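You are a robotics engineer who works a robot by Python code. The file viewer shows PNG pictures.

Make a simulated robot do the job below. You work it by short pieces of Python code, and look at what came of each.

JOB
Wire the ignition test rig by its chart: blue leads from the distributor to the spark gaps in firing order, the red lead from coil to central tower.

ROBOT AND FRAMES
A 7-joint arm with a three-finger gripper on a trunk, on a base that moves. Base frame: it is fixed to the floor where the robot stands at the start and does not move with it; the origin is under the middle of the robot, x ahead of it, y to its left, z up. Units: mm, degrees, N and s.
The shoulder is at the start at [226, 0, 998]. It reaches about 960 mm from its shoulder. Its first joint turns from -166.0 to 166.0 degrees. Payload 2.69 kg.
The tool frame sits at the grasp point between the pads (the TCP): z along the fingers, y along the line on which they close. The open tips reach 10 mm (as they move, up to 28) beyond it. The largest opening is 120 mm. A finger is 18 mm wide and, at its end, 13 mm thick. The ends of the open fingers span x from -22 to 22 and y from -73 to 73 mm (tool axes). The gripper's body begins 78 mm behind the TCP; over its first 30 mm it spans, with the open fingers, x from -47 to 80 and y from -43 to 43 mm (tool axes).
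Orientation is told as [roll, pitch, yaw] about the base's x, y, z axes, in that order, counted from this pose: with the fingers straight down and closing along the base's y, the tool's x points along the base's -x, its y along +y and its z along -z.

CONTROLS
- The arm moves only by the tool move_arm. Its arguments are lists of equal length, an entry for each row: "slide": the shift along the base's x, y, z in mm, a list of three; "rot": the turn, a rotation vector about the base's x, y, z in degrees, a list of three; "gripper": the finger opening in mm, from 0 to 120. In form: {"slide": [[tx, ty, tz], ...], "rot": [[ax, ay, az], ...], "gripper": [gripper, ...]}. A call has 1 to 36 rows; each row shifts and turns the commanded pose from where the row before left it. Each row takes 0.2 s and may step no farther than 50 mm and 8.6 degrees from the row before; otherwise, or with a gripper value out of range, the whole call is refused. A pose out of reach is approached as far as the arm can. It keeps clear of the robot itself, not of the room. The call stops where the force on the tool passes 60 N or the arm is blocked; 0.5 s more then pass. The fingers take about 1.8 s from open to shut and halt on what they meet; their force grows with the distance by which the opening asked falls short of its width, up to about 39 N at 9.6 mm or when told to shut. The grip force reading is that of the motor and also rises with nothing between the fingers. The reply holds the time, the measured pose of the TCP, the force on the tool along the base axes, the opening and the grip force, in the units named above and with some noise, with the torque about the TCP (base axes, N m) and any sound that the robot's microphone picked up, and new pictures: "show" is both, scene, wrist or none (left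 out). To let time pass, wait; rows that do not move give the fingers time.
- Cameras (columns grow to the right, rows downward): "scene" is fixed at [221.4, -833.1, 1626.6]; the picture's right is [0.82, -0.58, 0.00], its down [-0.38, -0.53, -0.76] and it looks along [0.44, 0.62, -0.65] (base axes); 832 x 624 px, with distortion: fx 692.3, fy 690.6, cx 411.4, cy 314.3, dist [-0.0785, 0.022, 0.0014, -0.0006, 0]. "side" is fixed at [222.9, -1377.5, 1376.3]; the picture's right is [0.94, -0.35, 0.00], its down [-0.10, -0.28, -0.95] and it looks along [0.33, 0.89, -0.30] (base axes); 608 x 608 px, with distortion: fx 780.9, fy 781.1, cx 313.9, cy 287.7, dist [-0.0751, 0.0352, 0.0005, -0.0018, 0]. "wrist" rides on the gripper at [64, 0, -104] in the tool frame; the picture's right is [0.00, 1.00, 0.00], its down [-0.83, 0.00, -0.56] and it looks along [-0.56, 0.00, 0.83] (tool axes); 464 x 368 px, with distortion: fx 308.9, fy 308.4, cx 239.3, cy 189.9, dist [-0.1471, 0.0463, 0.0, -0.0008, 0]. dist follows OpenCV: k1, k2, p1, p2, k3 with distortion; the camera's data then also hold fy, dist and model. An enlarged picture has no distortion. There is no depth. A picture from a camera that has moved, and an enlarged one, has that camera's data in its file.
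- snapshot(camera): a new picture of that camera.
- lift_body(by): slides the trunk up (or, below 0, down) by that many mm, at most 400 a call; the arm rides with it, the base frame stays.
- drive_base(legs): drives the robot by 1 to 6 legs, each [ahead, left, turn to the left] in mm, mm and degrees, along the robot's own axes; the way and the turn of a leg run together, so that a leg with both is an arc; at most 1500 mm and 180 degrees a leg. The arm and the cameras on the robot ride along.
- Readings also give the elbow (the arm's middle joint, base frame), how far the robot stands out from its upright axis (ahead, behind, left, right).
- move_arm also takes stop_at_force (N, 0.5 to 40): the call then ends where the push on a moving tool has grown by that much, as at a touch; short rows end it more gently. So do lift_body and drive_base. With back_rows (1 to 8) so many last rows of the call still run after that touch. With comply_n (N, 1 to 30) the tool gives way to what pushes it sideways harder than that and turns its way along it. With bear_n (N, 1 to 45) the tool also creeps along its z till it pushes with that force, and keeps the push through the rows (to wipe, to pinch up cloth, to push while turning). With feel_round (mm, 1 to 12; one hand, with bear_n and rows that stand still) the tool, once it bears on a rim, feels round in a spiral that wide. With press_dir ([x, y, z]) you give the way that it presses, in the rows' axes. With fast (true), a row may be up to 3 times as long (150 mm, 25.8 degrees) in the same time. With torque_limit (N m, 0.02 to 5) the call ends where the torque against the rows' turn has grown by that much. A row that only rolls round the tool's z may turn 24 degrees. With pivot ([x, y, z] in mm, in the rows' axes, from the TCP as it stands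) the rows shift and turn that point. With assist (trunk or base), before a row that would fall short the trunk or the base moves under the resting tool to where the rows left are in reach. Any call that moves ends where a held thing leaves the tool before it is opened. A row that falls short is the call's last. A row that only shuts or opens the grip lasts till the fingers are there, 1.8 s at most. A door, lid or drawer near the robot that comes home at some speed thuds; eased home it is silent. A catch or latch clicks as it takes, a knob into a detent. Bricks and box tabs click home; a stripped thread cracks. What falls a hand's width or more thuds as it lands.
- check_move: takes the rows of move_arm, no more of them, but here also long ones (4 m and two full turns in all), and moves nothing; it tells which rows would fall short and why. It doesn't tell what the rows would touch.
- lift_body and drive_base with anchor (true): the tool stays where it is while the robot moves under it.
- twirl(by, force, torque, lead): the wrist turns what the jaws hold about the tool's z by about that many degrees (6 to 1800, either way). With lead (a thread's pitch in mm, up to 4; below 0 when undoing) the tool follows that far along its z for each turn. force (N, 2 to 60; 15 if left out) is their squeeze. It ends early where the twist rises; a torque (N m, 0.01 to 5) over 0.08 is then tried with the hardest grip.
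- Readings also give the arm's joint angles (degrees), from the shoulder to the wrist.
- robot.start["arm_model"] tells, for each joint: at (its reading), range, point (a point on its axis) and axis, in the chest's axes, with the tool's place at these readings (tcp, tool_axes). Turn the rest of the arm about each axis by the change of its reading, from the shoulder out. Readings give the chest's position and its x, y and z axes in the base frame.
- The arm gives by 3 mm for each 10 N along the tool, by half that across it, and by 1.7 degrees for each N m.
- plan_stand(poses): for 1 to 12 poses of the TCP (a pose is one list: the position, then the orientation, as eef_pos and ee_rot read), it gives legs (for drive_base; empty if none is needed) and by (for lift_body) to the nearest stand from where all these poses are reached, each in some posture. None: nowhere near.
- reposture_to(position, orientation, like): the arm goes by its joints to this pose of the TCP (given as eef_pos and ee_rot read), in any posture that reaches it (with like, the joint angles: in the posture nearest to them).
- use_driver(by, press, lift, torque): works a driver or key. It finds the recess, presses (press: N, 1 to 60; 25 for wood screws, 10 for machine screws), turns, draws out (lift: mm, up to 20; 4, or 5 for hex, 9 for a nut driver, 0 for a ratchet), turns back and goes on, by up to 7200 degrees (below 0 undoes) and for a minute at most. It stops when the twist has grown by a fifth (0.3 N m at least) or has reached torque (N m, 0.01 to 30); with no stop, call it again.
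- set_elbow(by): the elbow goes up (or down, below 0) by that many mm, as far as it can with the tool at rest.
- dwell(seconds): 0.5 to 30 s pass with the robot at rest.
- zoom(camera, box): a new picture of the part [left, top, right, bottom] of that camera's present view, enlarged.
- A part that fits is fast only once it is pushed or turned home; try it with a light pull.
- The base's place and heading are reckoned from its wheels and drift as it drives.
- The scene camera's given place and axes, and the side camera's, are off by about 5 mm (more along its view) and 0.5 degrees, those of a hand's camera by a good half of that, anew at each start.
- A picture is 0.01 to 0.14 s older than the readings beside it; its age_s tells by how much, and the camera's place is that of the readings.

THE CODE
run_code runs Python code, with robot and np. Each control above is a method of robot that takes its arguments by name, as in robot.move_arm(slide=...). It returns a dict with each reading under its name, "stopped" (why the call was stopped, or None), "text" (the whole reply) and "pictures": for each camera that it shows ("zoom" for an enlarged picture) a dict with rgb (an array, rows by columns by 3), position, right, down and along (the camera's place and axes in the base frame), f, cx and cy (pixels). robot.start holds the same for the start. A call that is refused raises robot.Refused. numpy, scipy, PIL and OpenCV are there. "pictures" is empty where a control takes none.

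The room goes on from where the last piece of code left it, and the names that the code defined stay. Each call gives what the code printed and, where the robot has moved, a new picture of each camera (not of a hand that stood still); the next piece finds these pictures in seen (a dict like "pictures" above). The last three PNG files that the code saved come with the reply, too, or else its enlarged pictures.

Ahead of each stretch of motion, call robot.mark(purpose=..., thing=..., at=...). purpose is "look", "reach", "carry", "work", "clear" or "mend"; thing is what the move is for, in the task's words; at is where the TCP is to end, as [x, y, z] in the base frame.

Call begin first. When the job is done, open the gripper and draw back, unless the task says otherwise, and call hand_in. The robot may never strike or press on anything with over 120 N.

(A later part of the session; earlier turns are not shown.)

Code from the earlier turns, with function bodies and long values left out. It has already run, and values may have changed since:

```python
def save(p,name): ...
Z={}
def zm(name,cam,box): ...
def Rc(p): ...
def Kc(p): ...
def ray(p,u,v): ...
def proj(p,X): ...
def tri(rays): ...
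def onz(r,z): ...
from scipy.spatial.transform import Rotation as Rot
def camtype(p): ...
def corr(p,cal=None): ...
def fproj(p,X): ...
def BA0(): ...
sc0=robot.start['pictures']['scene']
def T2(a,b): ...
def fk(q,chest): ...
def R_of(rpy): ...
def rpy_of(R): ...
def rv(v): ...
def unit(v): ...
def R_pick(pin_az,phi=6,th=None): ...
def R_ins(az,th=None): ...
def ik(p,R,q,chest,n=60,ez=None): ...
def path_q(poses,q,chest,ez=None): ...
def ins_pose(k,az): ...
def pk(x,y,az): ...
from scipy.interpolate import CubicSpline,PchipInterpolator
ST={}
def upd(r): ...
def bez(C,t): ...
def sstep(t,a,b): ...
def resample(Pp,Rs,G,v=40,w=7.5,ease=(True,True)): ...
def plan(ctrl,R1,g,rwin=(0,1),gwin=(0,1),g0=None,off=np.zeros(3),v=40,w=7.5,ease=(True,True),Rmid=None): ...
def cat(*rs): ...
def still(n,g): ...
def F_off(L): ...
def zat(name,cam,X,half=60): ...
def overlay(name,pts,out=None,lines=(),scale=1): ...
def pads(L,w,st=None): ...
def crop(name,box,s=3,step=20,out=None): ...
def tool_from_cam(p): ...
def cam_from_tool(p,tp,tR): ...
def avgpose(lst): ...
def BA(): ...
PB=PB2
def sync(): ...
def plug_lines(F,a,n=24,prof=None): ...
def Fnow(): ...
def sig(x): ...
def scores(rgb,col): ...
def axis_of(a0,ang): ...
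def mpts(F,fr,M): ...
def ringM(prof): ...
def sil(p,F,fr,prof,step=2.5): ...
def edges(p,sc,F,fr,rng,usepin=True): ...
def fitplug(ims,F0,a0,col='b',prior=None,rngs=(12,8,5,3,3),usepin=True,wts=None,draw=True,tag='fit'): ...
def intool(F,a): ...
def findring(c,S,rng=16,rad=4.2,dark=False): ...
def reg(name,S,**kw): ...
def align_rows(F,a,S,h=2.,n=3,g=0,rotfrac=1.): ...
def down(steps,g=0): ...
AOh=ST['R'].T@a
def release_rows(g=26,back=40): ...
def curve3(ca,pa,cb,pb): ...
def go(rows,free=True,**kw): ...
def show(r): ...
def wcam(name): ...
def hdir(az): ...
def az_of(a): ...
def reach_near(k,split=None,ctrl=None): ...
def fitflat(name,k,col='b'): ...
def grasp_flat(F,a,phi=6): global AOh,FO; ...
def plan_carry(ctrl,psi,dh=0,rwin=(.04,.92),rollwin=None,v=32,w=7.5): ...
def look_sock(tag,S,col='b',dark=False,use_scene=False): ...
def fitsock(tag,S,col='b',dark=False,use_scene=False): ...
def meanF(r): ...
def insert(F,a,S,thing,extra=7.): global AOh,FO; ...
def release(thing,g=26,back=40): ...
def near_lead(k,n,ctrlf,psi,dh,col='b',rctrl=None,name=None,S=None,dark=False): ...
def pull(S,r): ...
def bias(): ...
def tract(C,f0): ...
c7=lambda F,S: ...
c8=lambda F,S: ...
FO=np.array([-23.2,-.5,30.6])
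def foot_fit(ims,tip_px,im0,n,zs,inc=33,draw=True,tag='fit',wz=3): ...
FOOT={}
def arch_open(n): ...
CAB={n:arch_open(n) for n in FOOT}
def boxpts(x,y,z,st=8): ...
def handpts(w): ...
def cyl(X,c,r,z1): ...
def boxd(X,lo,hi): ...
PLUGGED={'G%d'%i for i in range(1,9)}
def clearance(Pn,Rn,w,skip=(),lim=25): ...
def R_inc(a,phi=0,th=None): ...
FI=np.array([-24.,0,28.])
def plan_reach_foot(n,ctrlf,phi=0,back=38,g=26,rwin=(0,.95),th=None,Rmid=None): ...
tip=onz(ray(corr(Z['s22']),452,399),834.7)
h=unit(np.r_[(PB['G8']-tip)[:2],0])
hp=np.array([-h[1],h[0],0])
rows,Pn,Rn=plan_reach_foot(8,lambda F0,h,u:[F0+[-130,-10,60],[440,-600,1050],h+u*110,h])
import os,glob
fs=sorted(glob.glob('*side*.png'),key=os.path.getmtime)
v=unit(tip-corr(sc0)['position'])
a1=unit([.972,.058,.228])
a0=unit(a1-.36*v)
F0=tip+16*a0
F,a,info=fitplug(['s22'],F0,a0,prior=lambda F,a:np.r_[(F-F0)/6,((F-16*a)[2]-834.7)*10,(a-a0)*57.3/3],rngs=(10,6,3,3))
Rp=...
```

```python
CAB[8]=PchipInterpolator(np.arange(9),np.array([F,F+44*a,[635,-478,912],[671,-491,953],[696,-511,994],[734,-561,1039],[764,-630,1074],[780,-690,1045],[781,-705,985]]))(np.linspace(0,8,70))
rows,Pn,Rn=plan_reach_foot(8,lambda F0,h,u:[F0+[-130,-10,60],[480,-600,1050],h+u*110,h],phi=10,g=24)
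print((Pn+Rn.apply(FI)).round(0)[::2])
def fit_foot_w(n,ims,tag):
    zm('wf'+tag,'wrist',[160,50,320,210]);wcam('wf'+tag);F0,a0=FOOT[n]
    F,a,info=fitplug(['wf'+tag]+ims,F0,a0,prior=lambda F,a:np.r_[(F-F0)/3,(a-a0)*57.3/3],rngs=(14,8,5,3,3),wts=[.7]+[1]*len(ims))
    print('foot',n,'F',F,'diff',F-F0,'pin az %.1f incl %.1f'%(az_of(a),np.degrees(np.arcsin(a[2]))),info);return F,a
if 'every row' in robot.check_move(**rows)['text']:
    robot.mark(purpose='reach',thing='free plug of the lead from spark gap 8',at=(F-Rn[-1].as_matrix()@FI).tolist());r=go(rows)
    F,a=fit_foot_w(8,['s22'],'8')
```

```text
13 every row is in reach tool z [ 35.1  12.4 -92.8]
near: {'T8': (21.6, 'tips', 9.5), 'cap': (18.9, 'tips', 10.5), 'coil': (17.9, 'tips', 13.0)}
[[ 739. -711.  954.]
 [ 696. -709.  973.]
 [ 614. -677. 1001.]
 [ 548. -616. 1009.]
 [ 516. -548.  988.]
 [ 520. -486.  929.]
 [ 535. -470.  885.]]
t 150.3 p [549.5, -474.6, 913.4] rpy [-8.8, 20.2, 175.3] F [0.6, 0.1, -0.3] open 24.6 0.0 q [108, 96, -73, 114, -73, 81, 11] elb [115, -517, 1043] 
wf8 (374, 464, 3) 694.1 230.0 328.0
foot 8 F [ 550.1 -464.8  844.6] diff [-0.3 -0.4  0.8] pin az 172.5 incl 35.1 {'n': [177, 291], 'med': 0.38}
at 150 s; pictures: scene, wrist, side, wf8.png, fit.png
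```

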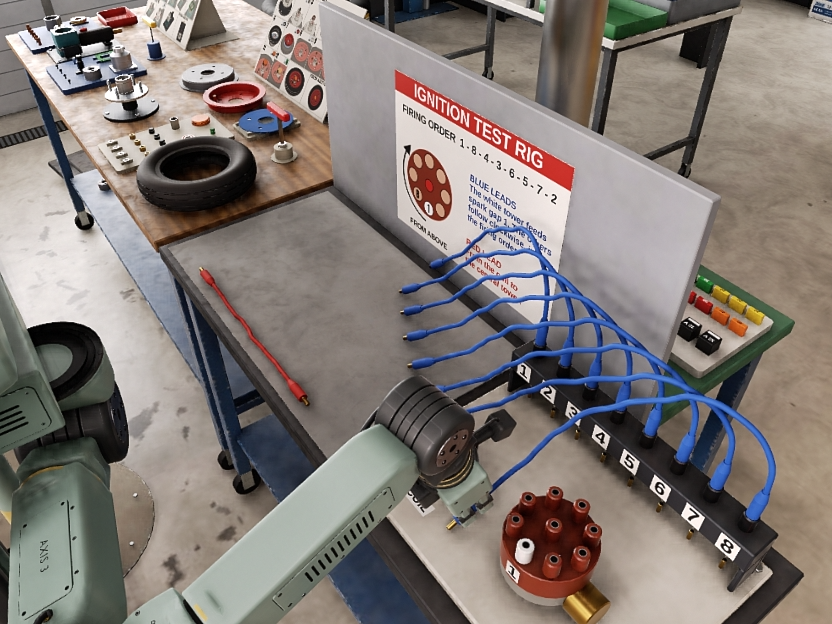

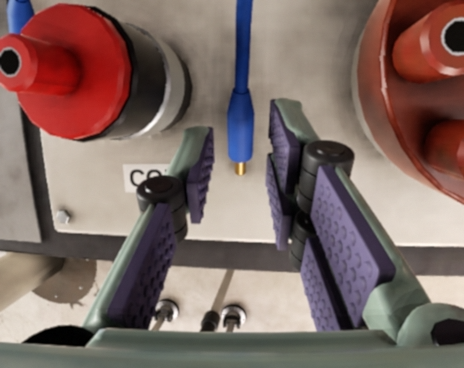

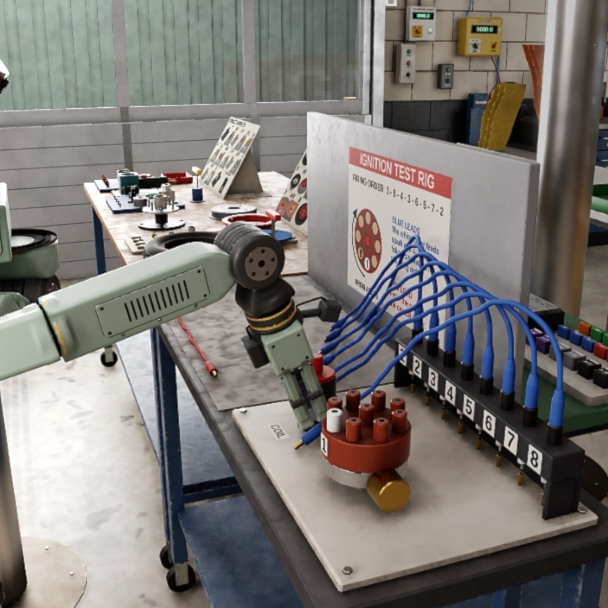

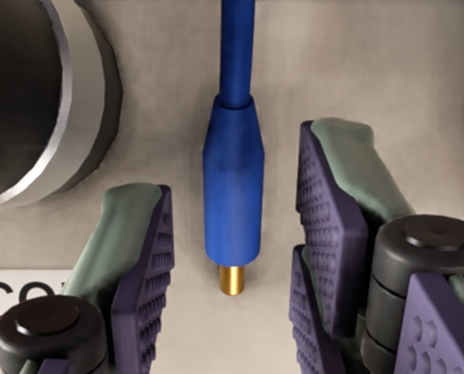

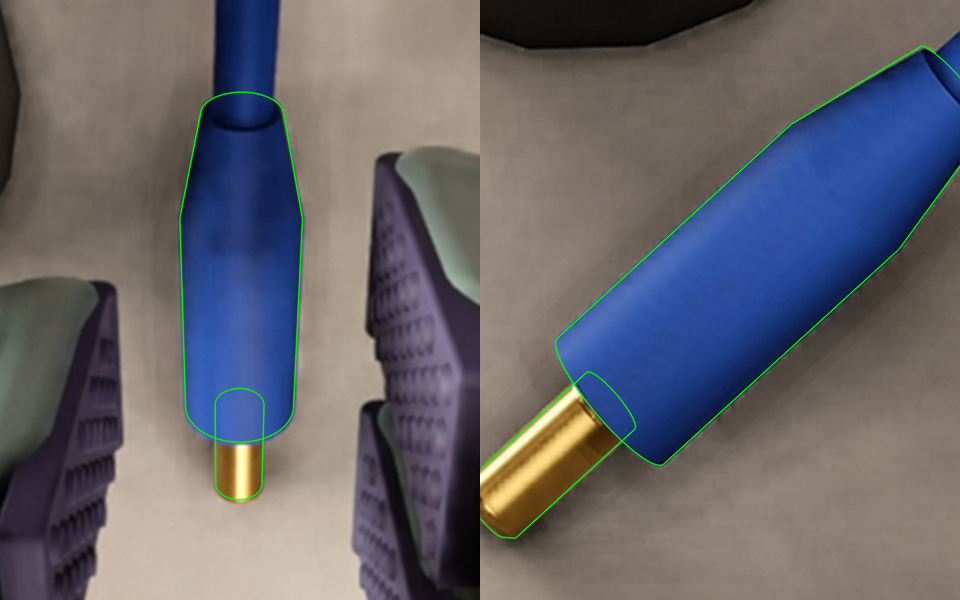

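```python
def chk(poses):
    p,R=ST['p'],ST['R'];sl=[];ro=[]
    for p1,R1 in poses:
        sl.append((p1-p).tolist());ro.append(np.degrees(Rot.from_matrix(R1@R.T).as_rotvec()).tolist());p,R=p1,R1
    return robot.check_move(slide=sl,rot=ro,gripper=[24]*len(sl))['text']
def tpose(k,psi,h=0): R=R_ins(psi);return (PB[k]+[0,0,h]-R@FI,R)
def fpose(n,up=0,phi=0): F,a=FOOT[n];R=R_inc(a,phi);return (F+[0,0,up]-R@FI,R)
F8,a8=F,a
PLUGGED|={'T8','T7'}
for n,k,psi in[(5,'T5',-85),(6,'T6',-80),(3,'T3',-80),(4,'T4',-90)]:
    print(k,chk([fpose(n,200),fpose(n),fpose(n,150),tpose(k,psi,60),tpose(k,psi)]))
    p,R=tpose(k,psi);clearance(np.array([p,p]),Rot.from_matrix([R,R]),22,skip=(n,k,7,8));PLUGGED.add(k)
PLUGGED={'G%d'%i for i in range(1,9)}
```

```text
T5 every row is in reach
near: {'T3': (18.0, 'links', 1.0), 'T4': (17.7, 'links', 0.0), 'T6': (18.6, 'tips', 1.0), 'T7': (0.2, 'tips', 1.0), 'TC': (8.2, 'tips', 1.0), 'T8': (11.8, 'links', 1.0)}
T6 every row is in reach
near: {'T3': (8.1, 'tips', 0.0), 'T4': (12.5, 'links', 0.0), 'T5': (12.3, 'tips', 1.0), 'TC': (9.1, 'tips', 1.0), 'coil': (23.9, 'body', 0.0)}
T3 every row is in reach
near: {'T4': (4.3, 'tips', 1.0), 'T6': (19.4, 'tips', 0.0), 'TC': (19.4, 'tips', 0.0), 'coil': (13.3, 'body', 0.0)}
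T4 would fall short: row 4, 5 (row 4: joint 2, 6 at its end (1 is at the shoulder); short by 167.0 mm and 25.0 degrees; another posture of the arm reaches the last pose; with assist the robot looks for a place from which the rows are in reach)
near: {'T3': (1.9, 'tips', 0.0), 'T8': (0.9, 'tips', 1.0), 'coil': (9.2, 'body', 1.0)}
at 150 s; pictures: scene, wrist, side
```

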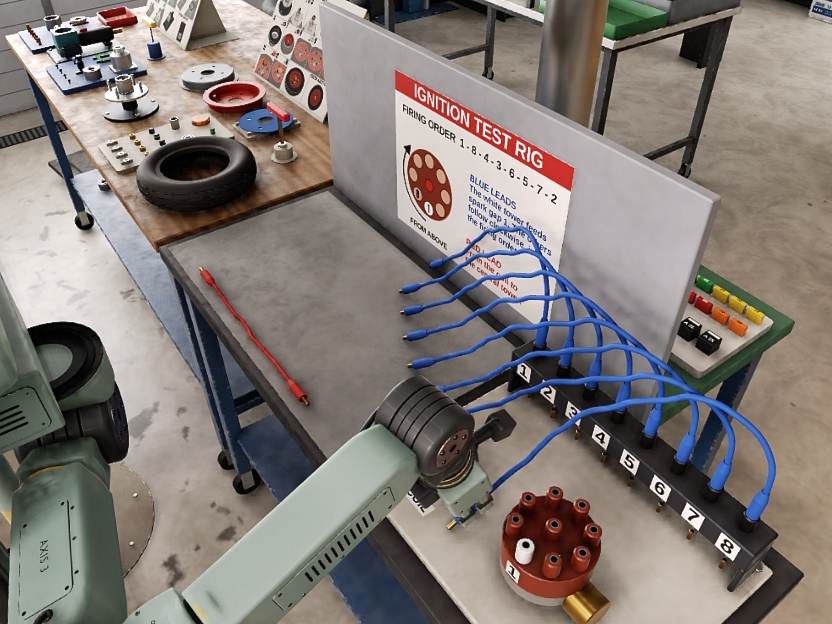

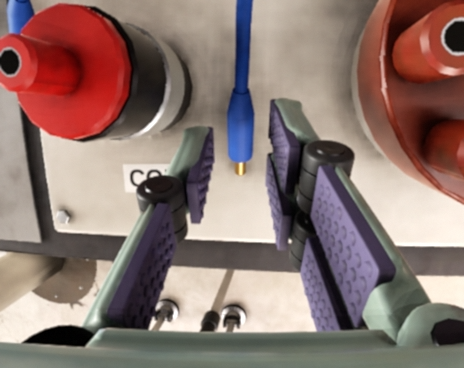

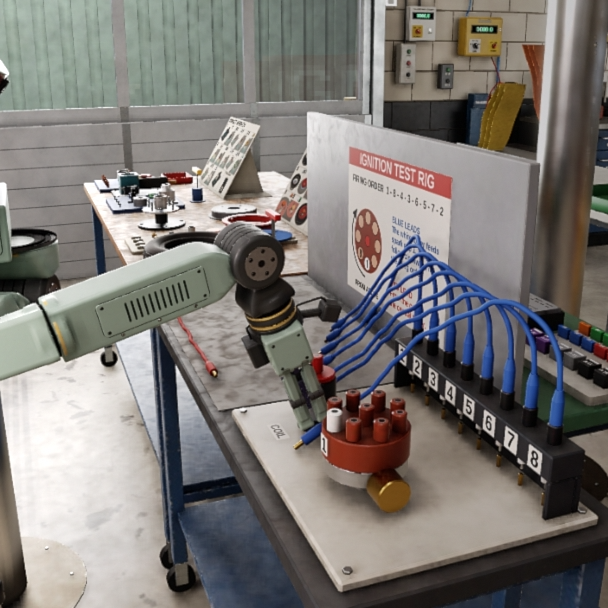

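```python
def grasp_foot(F,a,phi,g=22,th=None,fi=None):
    global FO,AOh
    fi=FI if fi is None else fi;Rp=R_inc(a,phi,th)
    rows,Pn,Rn=plan([F-Rp[:,2]*22,F],Rp,g,g0=ST['g'],rwin=(0,.7),off=fi,v=16)
    r=go(cat(rows,still(4,0)),free=False)
    FO=ST['R'].T@(F-ST['p']);AOh=ST['R'].T@a;print('in hand',intool(F,a));FO=.5*FO+.5*fi;FO[1]=-.4;return r
r=grasp_foot(F8,a8,10)
zm('wh','wrist',[170,95,310,255]);wcam('wh')
F,a,info=fitplug(['wh'],Fnow(),ST['R']@AOh,prior=lambda F,a:np.r_[(F-Fnow())/.3,(a-ST['R']@AOh)*57.3/.5]);print(intool(F,a),info)
S=PB['T8']
rows,Pn,Rn=plan_carry([Fnow()+[-8,-3,90],[545,-480,1020],S+[-3,8,65],S+[0,0,27]],0,0,rwin=(.08,.9),v=28)
print((Pn+Rn.apply(FO)).round(0)[::2]);clearance(Pn,Rn,15,skip=(8,))
```

```text
t 153.3 p [563.3, -470.3, 879.2] rpy [-8.9, 20.2, 175.0] F [-0.2, -0.1, 0.4] open 15.3 38.7 q [107, 94, -77, 115, -77, 78, 13] elb [125, -520, 1030] ['mean force: [0.22, 0.16, -0.29]']
in hand (array([-24.6,  -0.1,  27.8]), 'tilt 15.1 side -0.1')
wh (374, 464, 3) 706.9 230.1 222.4
(array([-24.8,   0.1,  28.1]), 'tilt 14.6 side 0.1') {'n': [170], 'med': 0.53}
13 roll -3 every row is in reach
[[ 550. -465.  845.]
 [ 548. -466.  873.]
 [ 546. -472.  924.]
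 [ 548. -487.  969.]
 [ 551. -507.  992.]
 [ 557. -533.  994.]
 [ 561. -549.  976.]]
near: {'coil': (13.1, 'tips', 0.0), 'table': (13.1, 'tips', 0.0), 'cap': (11.5, 'links', 0.0), 'T4': (23.8, 'links', 0.0), 'T8': (23.8, 'links', 0.0)}
at 153 s; pictures: scene, wrist, side, wh.png, fit.png
```

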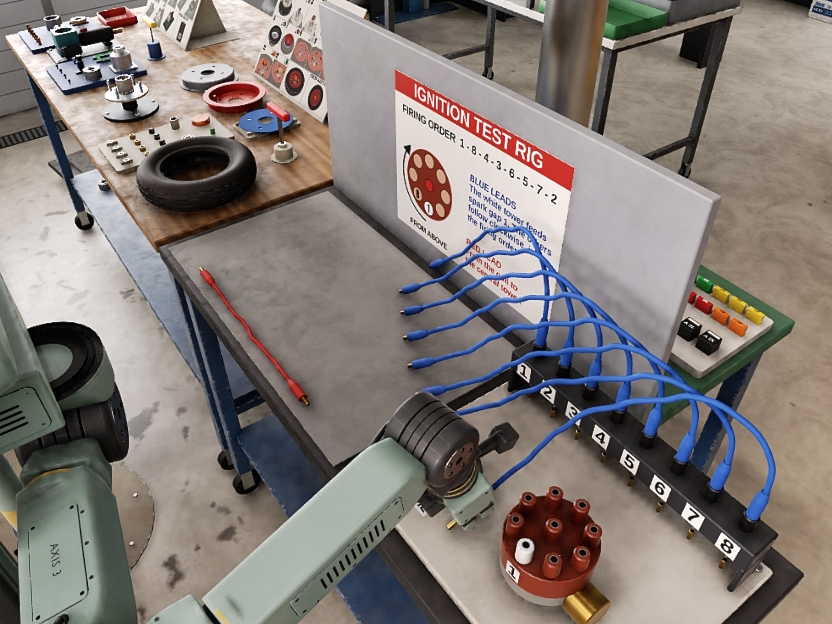

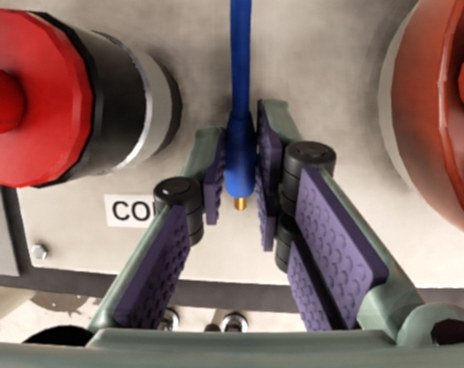

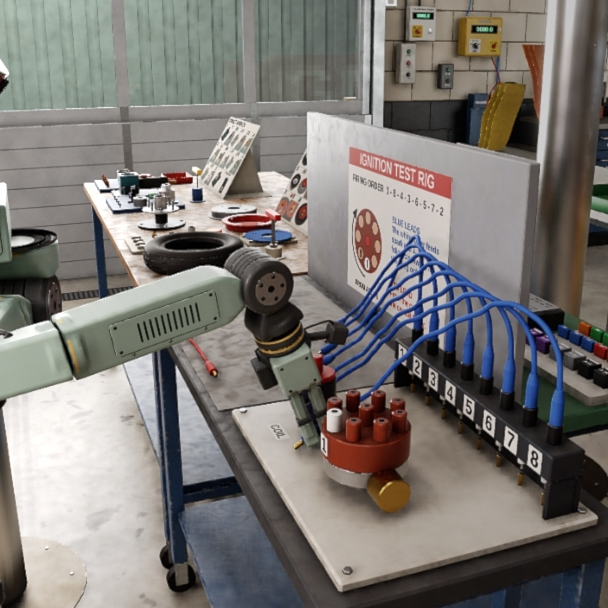

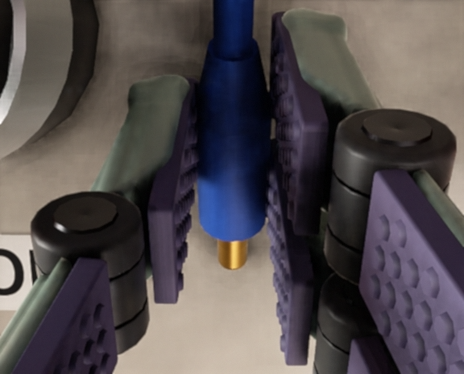

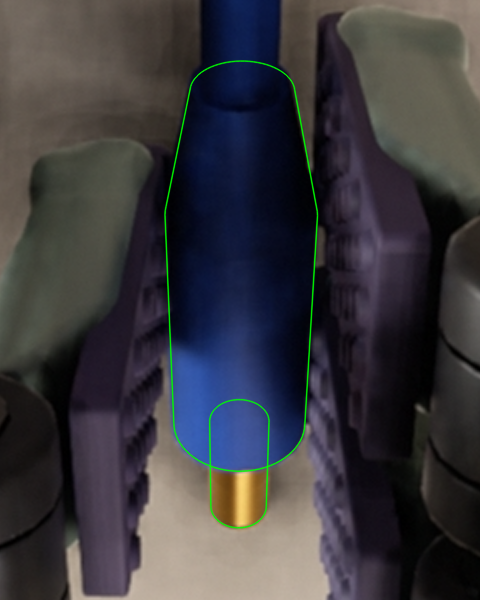

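```python
robot.mark(purpose='carry',thing='lead from spark gap 8 to its distributor tower',at=(Pn[-1]-[0,0,27]).tolist());r=go(rows)
res=look_sock('t8',S)
```

```text
t 156.2 p [539.6, -550.8, 1003.6] rpy [-0.2, 74.9, 180.0] F [0.3, 0.8, 0.8] open 15.3 39.3 q [119, 56, -54, 123, -91, 62, -11] elb [69, -455, 815] 
wt8 (374, 464, 3) 706.9 230.1 222.4
wrist ring [225.2 284.2] shift [-0.1 -0.7 -0.1] 94
wrist+grasp (array([-24.6,   0.6,  27.8]), 'tilt 12.6 side -0.4') [-1.3 -1.7 11.1] [ 2.5  0.5 57.2] {'n': [147], 'med': 0.69}
both (array([-23.7,   0.7,  26.4]), 'tilt 14.0 side -0.5') tip-socket [-2.  -1.8 12.3] lean [ 1.1  0.5 57.3] {'n': [142, 97], 'med': 0.56}
at 156 s; pictures: scene, wrist, side, wt8.png, dt8.png, fit.png
```

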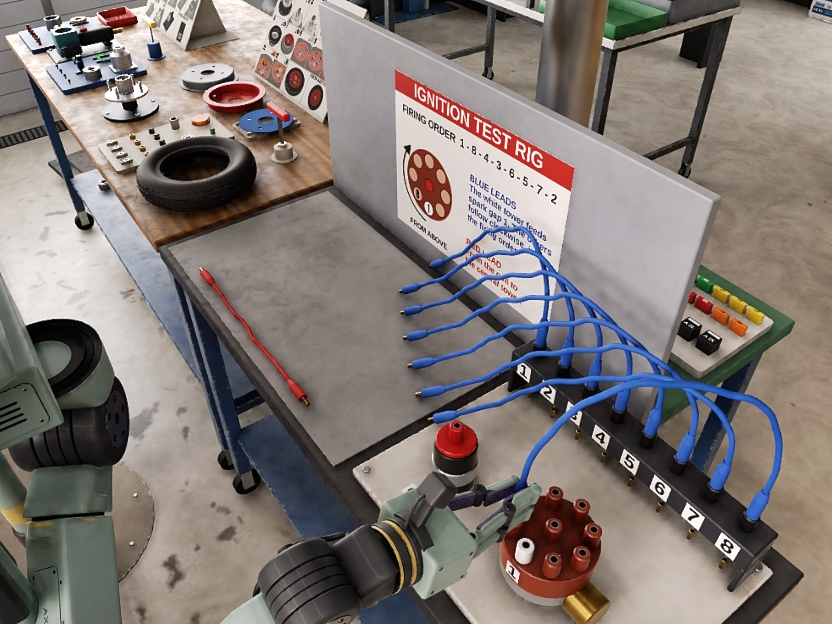

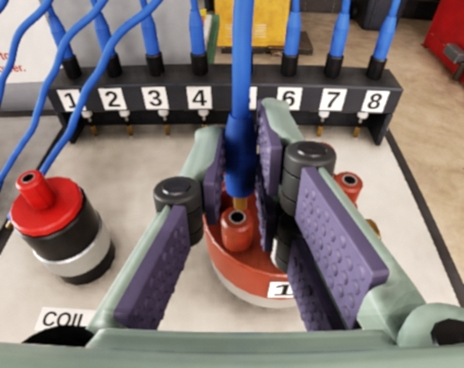

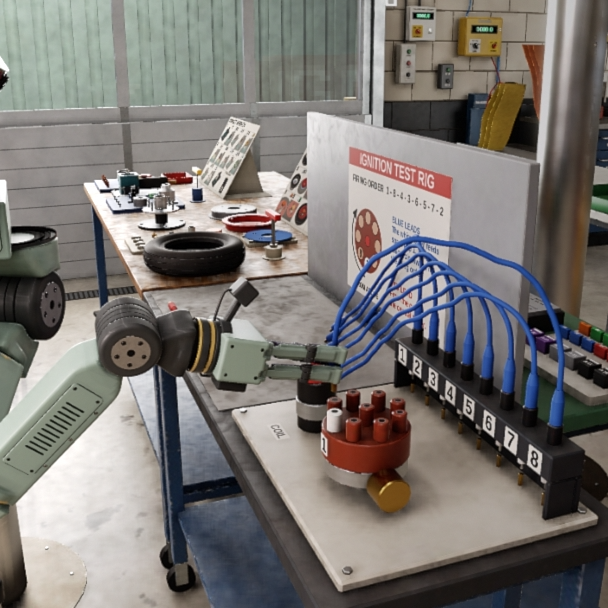

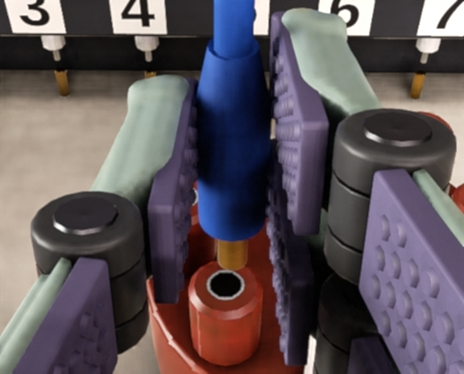

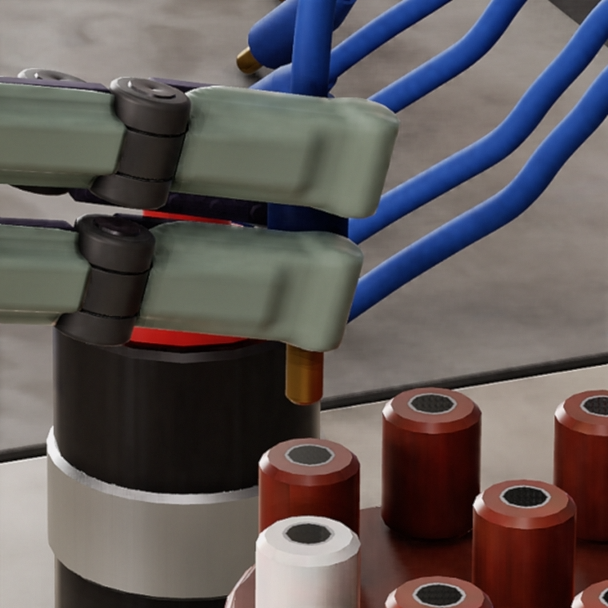

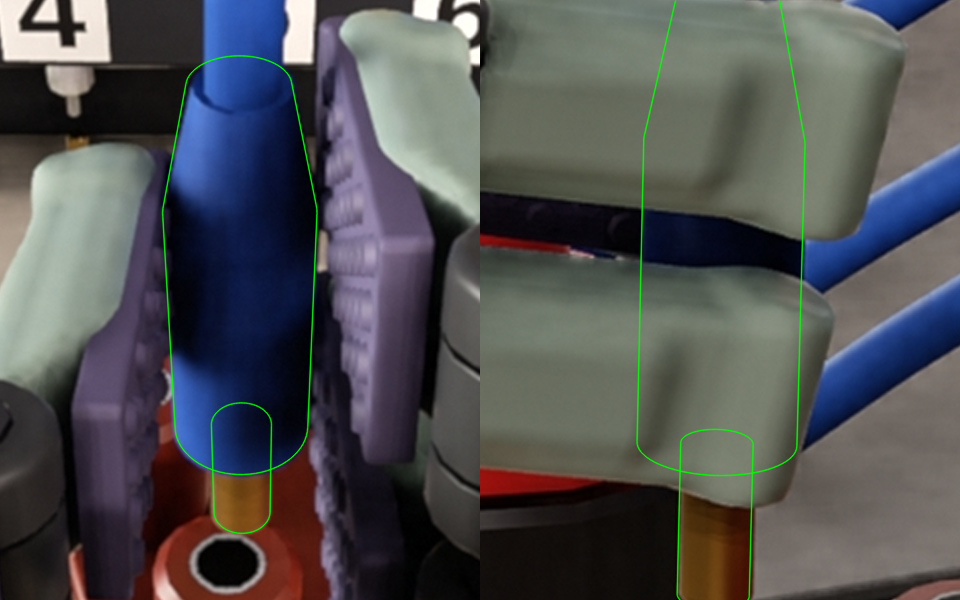

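```python
def pull(S,r):
    f=r['force'][2]
    for i in range(3):
        up=(f+5.6)/1.75 if i==0 else (f+5)/2.0
        r=go(cat(down([-up*.55,-up*.45]),still(3,0)),free=False);f=meanF(r)[2];h=Fnow()[2]-S[2];print(' pull',f,Fnow()-S)
        if h>2.2: return False
        if f<-2.8: return True
    return False
F,a=res
ok=insert(F+[.3,0,-.3],a,S+bias(),'lead from spark gap 8 into its tower');print(ok)
if ok:
    release('lead 8 in its tower',g=24);PLUGGED.add('T8')
zat('s24','scene',[660,-560,1020],half=130);zat('d24','side',[680,-600,1050],half=130);zat('s25','scene',[630,-280,850],half=55)
```

```text
t 157.8 p [540.2, -550.2, 984.3] rpy [-2.4, 76.2, 177.5] F [-0.2, 0.5, 2.4] open 15.3 39.1 q [119, 52, -55, 124, -92, 62, -13] elb [76, -440, 791] 
 depth [-1.2 -1.  10.4]
t 159.4 p [539.5, -550.2, 974.9] rpy [-2.3, 77.1, 177.5] F [0.9, -0.3, 16.4] open 15.3 38.7 q [119, 48, -54, 124, -94, 63, -15] elb [81, -432, 771] ['heard: snap']
 depth [-0.6 -0.9 -0. ]
t 160.5 p [540.8, -550.0, 977.7] rpy [-2.8, 75.3, 177.2] F [-3.4, 0.3, -11.3] open 15.3 38.3 q [118, 50, -54, 124, -94, 64, -13] elb [84, -440, 783] ['mean force: [-2.29, 0.29, -10.13]']
 pull -10.13 [-0.7 -0.3  2.5]
False
at 161 s; pictures: scene, wrist, side, s24.png, d24.png, s25.png
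```

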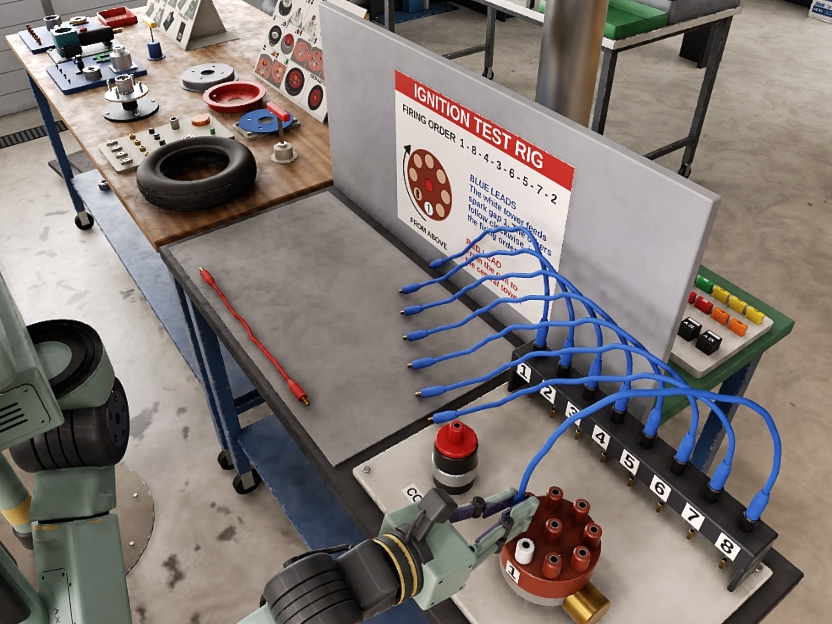

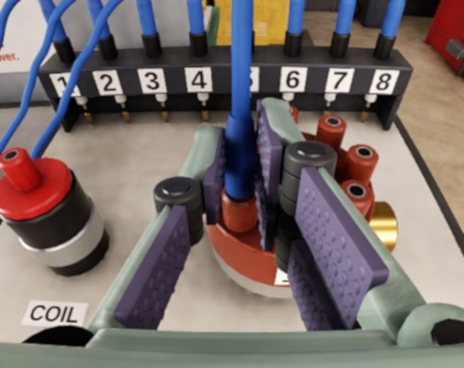

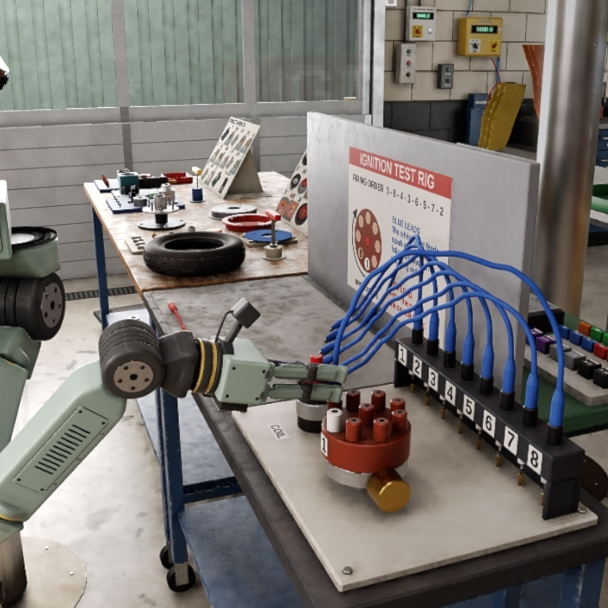

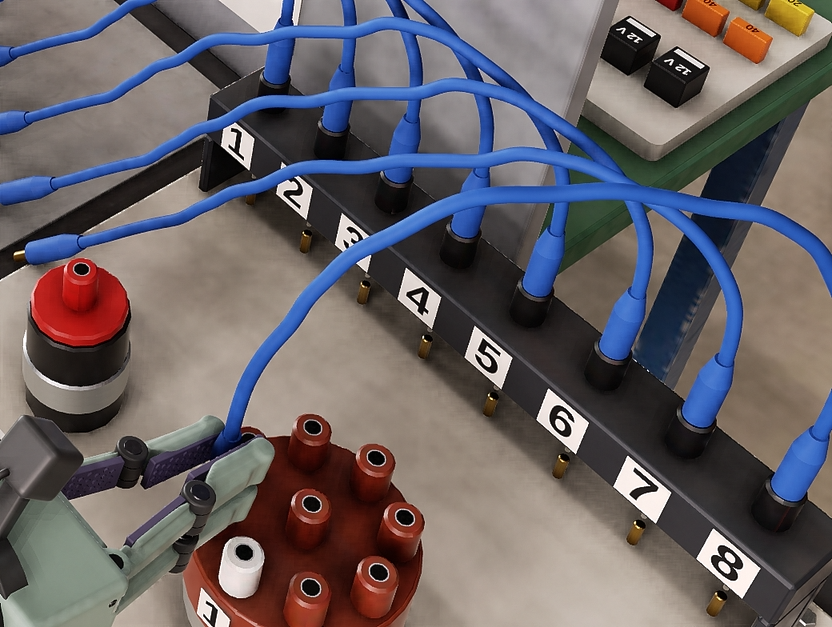

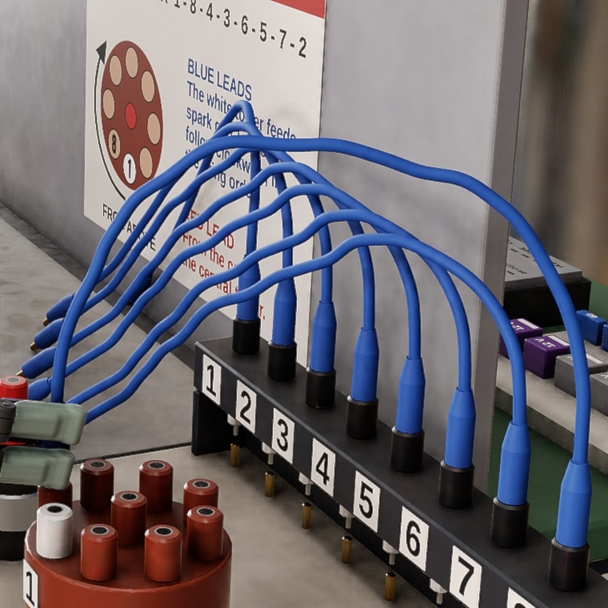

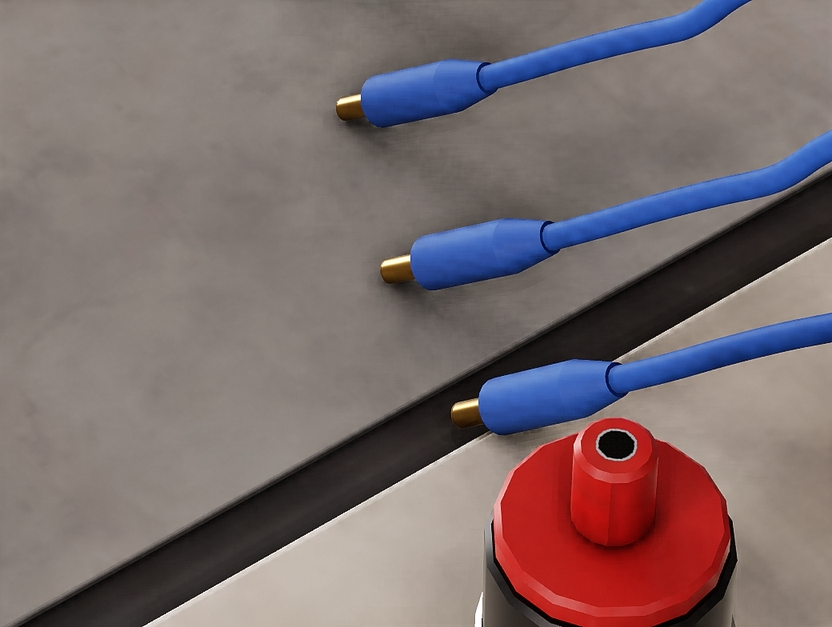

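```python
zm('wc','wrist',[200,160,280,240]);zat('dc','side',S+[0,0,10],half=30)
```

```text
wc (374, 464, 3) 1433.6 228.4 139.4
at 161 s; pictures: wc.png, dc.png
```

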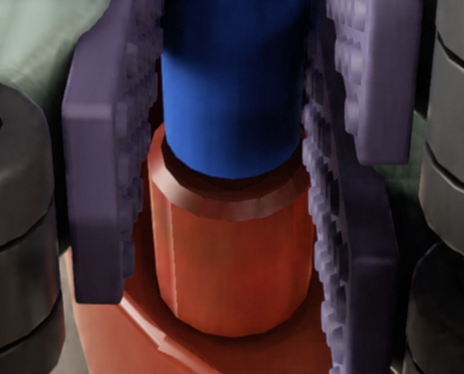

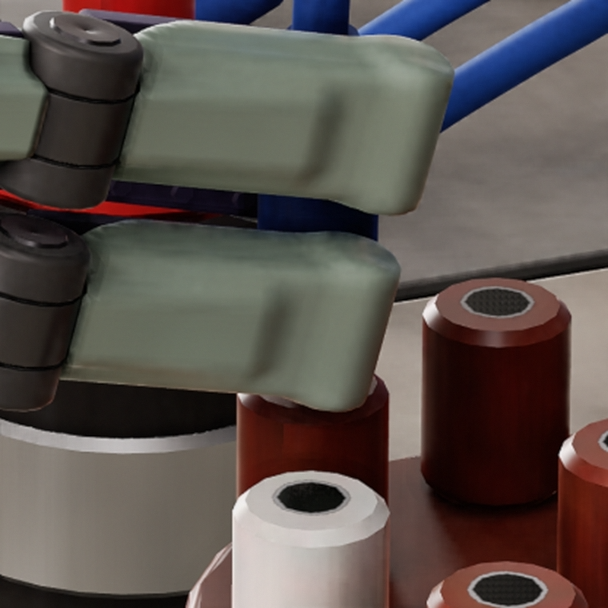

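```python
def release_rows(g=26,back=40):
    z=ST['R'][:,2];d=-unit([z[0],z[1],0])*back+np.array([0,0,8.]);dz=float(np.clip(ST['r']['force'][2]/2.2,-5.5,0))
    return dict(slide=[[0,0,dz],[0,0,0],[0,0,0],(d*.3).tolist(),(d*.7).tolist()],rot=[[0,0,0]]*5,gripper=[0,g,g,g,g])
def pull(S,r):
    f=r['force'][2];h0=Fnow()[2]
    for i in range(3):
        up=(f+5)/2.0
        r=go(cat(down([-up*.55,-up*.45]),still(3,0)),free=False);f=meanF(r)[2];h=Fnow()[2]-h0;print(' pull',f,'rose %.1f'%h)
        if h>3: return False
        if f<-2.8: return True
    return False
release('lead 8 in its tower',g=24);PLUGGED.add('T8')
zat('dc','side',S+[0,0,10],half=30)
curve3('s24',[(236,420),(262,345),(330,272),(400,222),(480,196),(580,190),(680,203),(770,215),(825,262)],'d24',[(58,398),(65,330),(90,262),(130,205),(190,160),(240,142),(320,145),(400,165),(470,182),(530,238),(570,310),(582,400),(580,460)])
```

```text
t 162.2 p [501.1, -550.0, 982.5] rpy [-3.3, 76.2, 176.7] F [0.0, -1.0, -0.3] open 23.5 0.2 q [119, 45, -47, 126, -91, 71, -16] elb [86, -421, 759] 
(236, 420) [[563.0, -551.0, 1003.0]]
(262, 345) [[571.0, -551.0, 1050.0]]
(330, 272) [[591.0, -563.0, 1097.0]]
(400, 222) [[615.0, -574.0, 1122.0]]
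(480, 196) [[638.0, -592.0, 1139.0]]
(580, 190) [[671.0, -614.0, 1141.0]]
(680, 203) [[705.0, -639.0, 1134.0], [901.0, -561.0, 938.0]]
(770, 215) [[736.0, -661.0, 1127.0], [825.0, -632.0, 1043.0]]
(825, 262) [[740.0, -686.0, 1119.0], [766.0, -679.0, 1094.0]]
at 162 s; pictures: scene, wrist, side, dc.png
```

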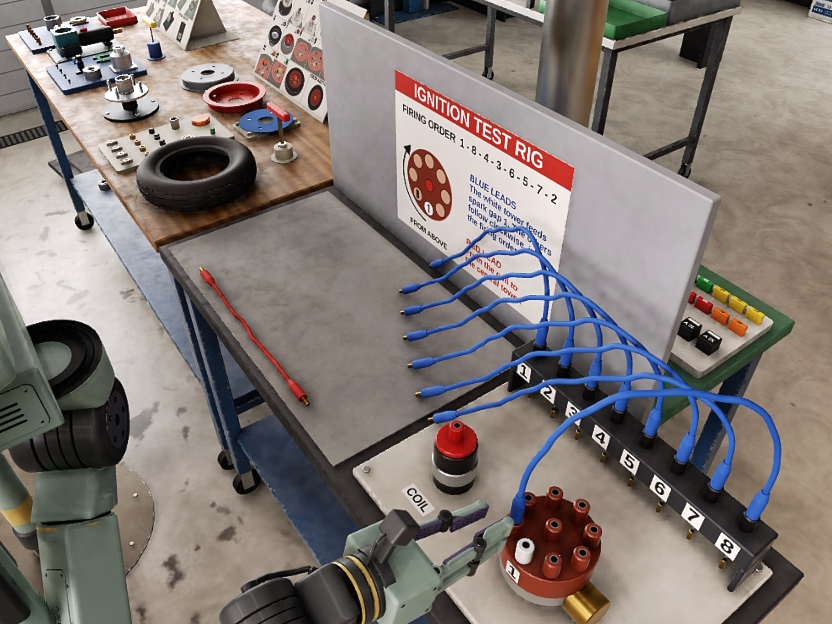

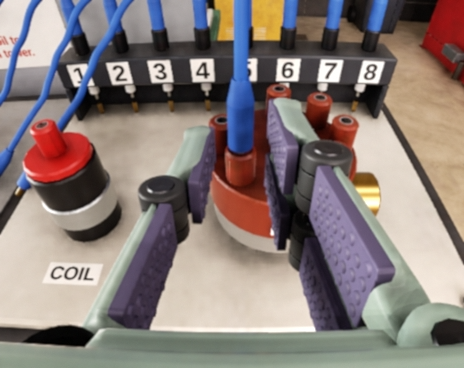

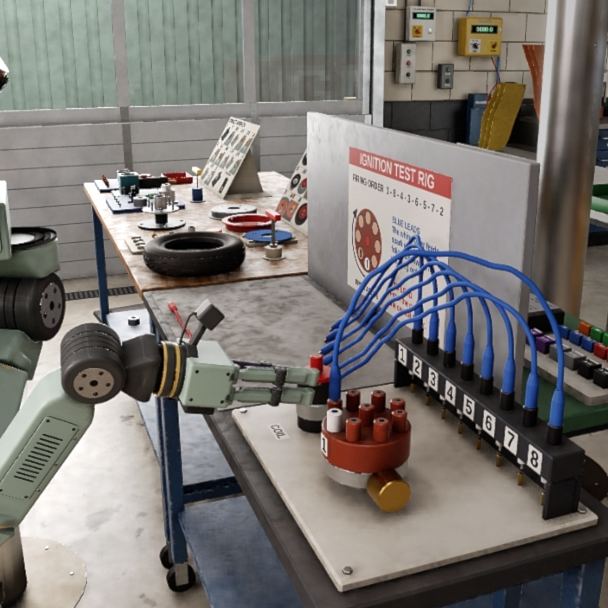

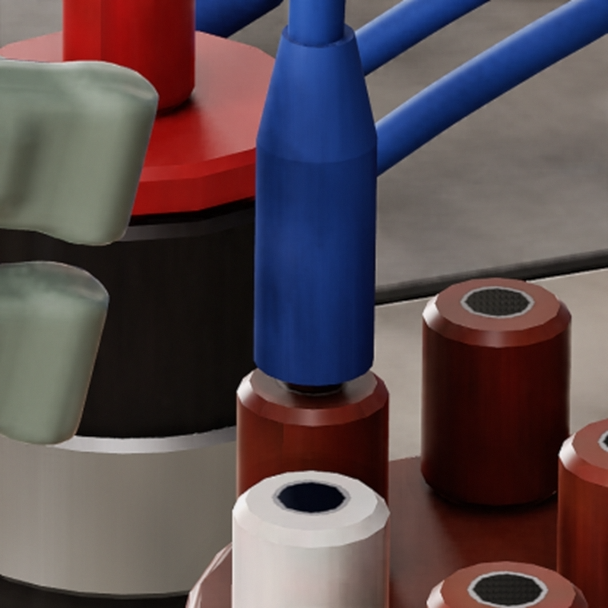

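```python
def seat(k,cams=('side',),col='b',draw=False):
    ims=[]
    for c in cams: zat('seat'+c,c,PB[k]+[0,0,18],half=30 if c=='side' else 35);ims.append('seat'+c)
    F0=PB[k].copy()
    F,a,info=fitplug(ims,F0,np.array([0,0,1.]),col,usepin=False,prior=lambda F,a:np.r_[(F-F0)[:2]/.05,(F-F0)[2]/5,a[:2]*57.3/1],rngs=(22,14,8,4,3),draw=draw)
    print(k,'boot above socket %.1f'%(F-F0)[2],'lean',(a*57.3)[:2],info);return (F-F0)[2]
for k in ['G1','G2','G3','G4','G5','G6','G7','G8','T8']: seat(k)
zat('c1','side',PB['G7']+[0,0,5],half=40);zat('c2','side',PB['G3']+[0,0,5],half=40);zat('c3','side',PB['G5']+[0,0,5],half=40)
```

```text
G1 boot above socket -0.3 lean [ 0.3 -0.6] {'n': [154], 'med': 0.57}
G2 boot above socket -0.4 lean [ 0.3 -0.8] {'n': [234], 'med': 0.64}
G3 boot above socket -0.3 lean [-0.6 -2.8] {'n': [249], 'med': 0.57}
G4 boot above socket -0.1 lean [-1.3 -3.6] {'n': [255], 'med': 0.6}
G5 boot above socket -0.4 lean [-1.3 -2.8] {'n': [265], 'med': 0.44}
G6 boot above socket -0.5 lean [-1.3 -2.6] {'n': [275], 'med': 0.42}
G7 boot above socket -0.1 lean [-0.4 -0.6] {'n': [248], 'med': 0.19}
G8 boot above socket -0.4 lean [-0.4 -0.8] {'n': [257], 'med': 0.19}
T8 boot above socket 2.9 lean [-0.3 -3.3] {'n': [256], 'med': 0.54}
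at 162 s; pictures: c1.png, c2.png, c3.png
```

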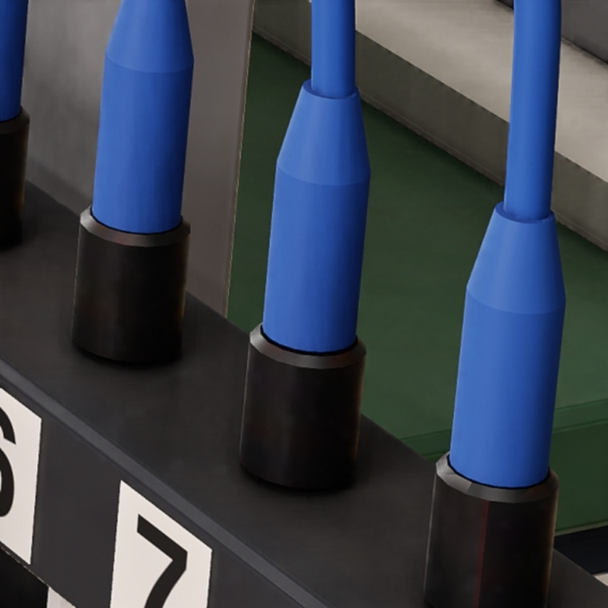

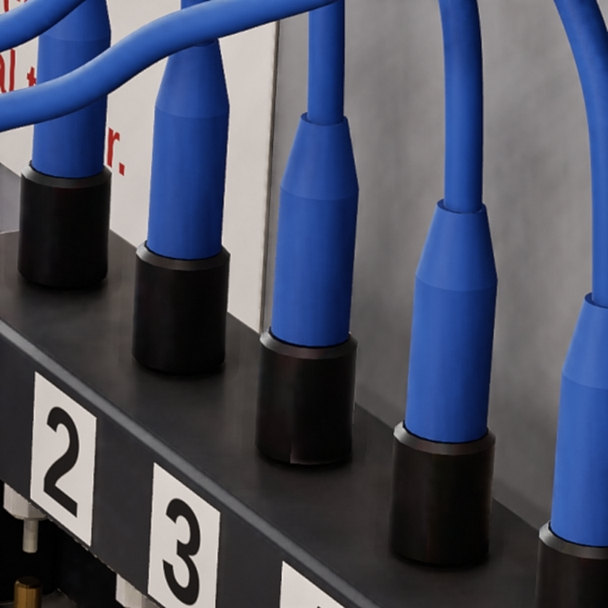

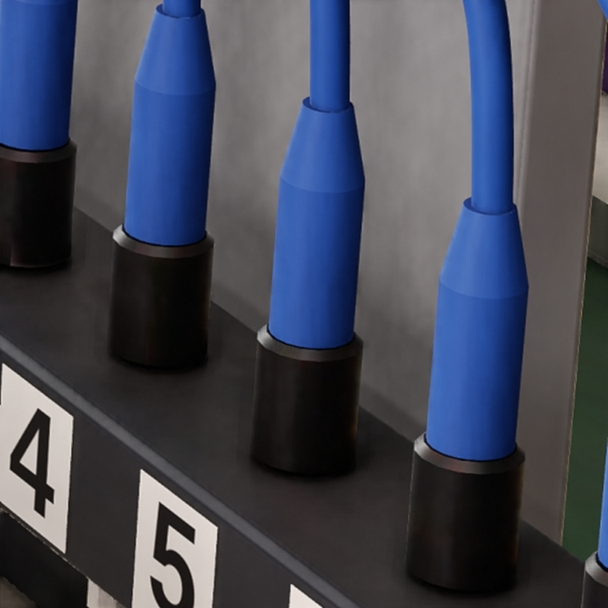

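```python
S=PB['T8'];F=S+[0,0,3.2]
zm('wr','wrist',[160,50,320,210]);wcam('wr')
Ff,a,info=fitplug(['wr'],F,np.array([0,0,1.]),usepin=False,prior=lambda X,a:np.r_[(X-F)/[1,2,.1],a[:2]*57.3/.3]);print(Ff-F,info)
F=F+[0,(Ff-F)[1],0]
Rp=R_ins(0)
rows,Pn,Rn=plan([F+[-20,0,1.5],F],Rp,23,off=FI,rwin=(0,.7),v=16)
robot.mark(purpose='mend',thing='lead 8 in its tower, drawn up by the test pull',at=(Pn[-1]-[0,0,3]).tolist())
r=go(cat(rows,still(4,0)),free=False)
FO=ST['R'].T@(F-ST['p']);print(FO)
r=go(down([2.5,2.5,2,1.5,1.5]),free=False,stop_at_force=22);print(Fnow()-S)
```

```text
wr (374, 464, 3) 694.1 230.0 328.0
[0.  0.4 0. ] {'n': [138], 'med': 0.62}
t 165.2 p [540.9, -549.8, 979.5] rpy [0.5, 74.9, -179.5] F [0.3, -1.0, -0.6] open 15.3 38.5 q [115, 47, -49, 124, -96, 69, -14] elb [104, -438, 769] ['mean force: [0.44, -0.34, 0.22]']
[-24.2   0.2  27.6]
t 166.5 p [540.9, -549.3, 975.8] rpy [1.2, 75.9, -178.9] F [2.5, 0.9, 16.7] open 15.3 38.3 q [115, 46, -49, 124, -96, 68, -15] elb [104, -428, 761] 
[0.3 0.1 0.1]
at 167 s; pictures: scene, wrist, side, wr.png, fit.png
```

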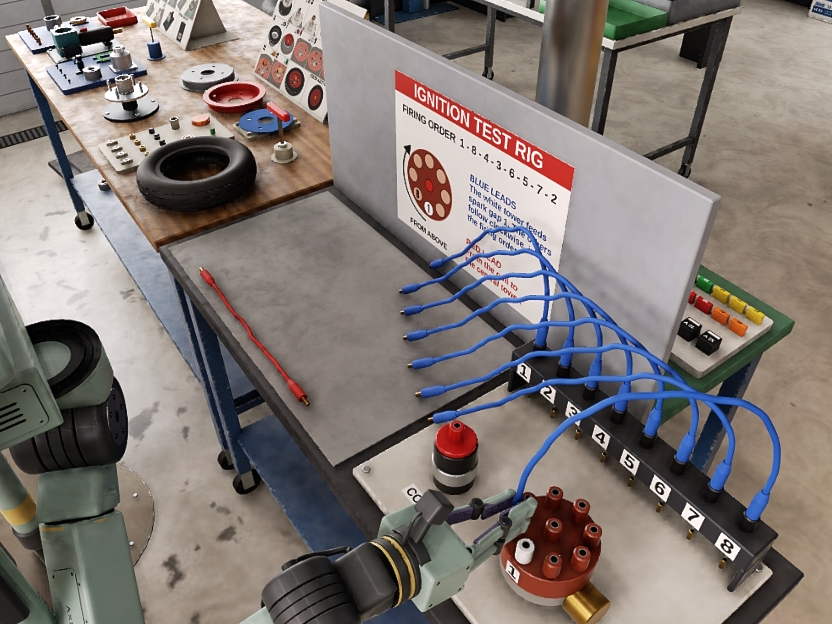

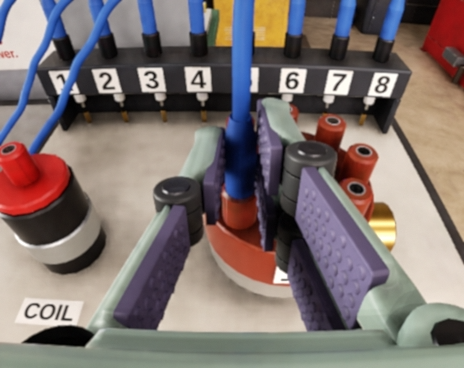

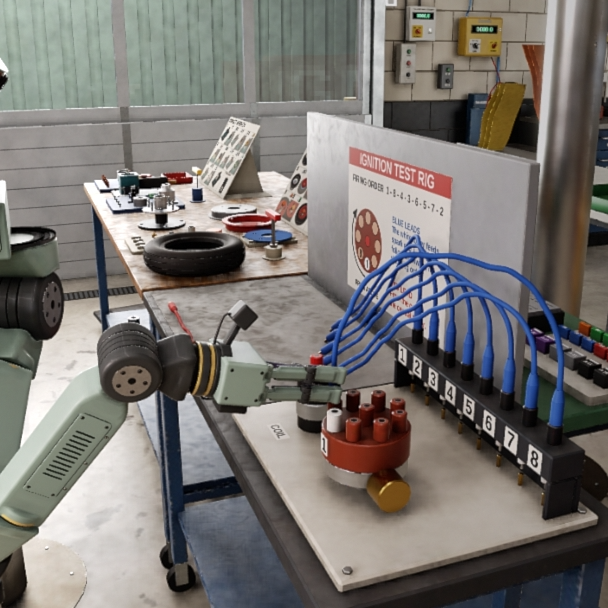

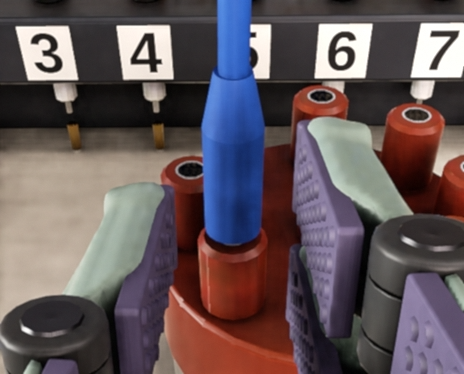

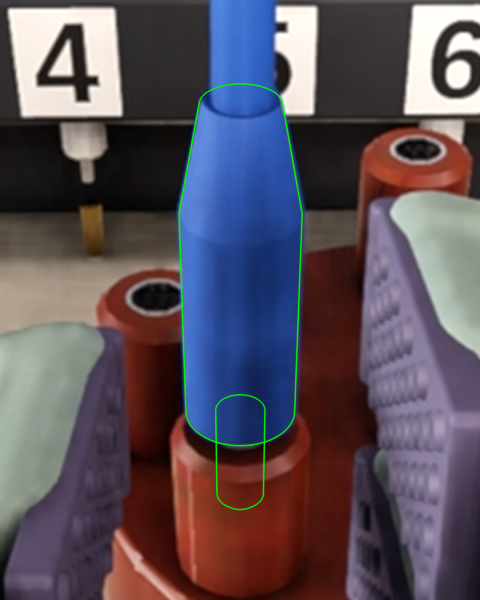

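```python
def pull(S,r,over=7.):
    f=r['force'][2];h0=Fnow()[2];k=float(np.clip(f/over,1.4,2.7));up=over+4.3/k
    for i in range(2):
        r=go(cat(down([-up*.55,-up*.45]),still(3,0)),free=False);f=meanF(r)[2];h=Fnow()[2]-h0;print(' pull',f,'rose %.1f'%h)
        if h>2.3: return False
        if f<-2.5: return True
        up=(f+4)/k
    return False
zm('wc1','wrist',[200,160,280,240])
print(pull(S,r,6.8))
zm('wc2','wrist',[200,160,280,240])
```

```text
wc1 (374, 464, 3) 1433.6 228.4 139.4
t 168.1 p [541.2, -549.0, 976.7] rpy [0.5, 74.7, -179.6] F [1.0, -1.1, 0.0] open 15.3 38.7 q [115, 47, -49, 124, -96, 69, -14] elb [104, -432, 770] ['mean force: [0.42, -0.69, 0.16]']
 pull 0.16 rose 0.6
t 169.2 p [541.1, -549.5, 977.8] rpy [0.7, 74.4, -179.4] F [0.0, -1.0, -4.6] open 15.3 38.9 q [115, 48, -49, 124, -96, 69, -14] elb [102, -437, 772] ['mean force: [-0.49, -1.34, -4.08]']
 pull -4.08 rose 1.7
True
wc2 (374, 464, 3) 1433.6 228.4 139.4
at 169 s; pictures: scene, wrist, side, wc1.png, wc2.png
```

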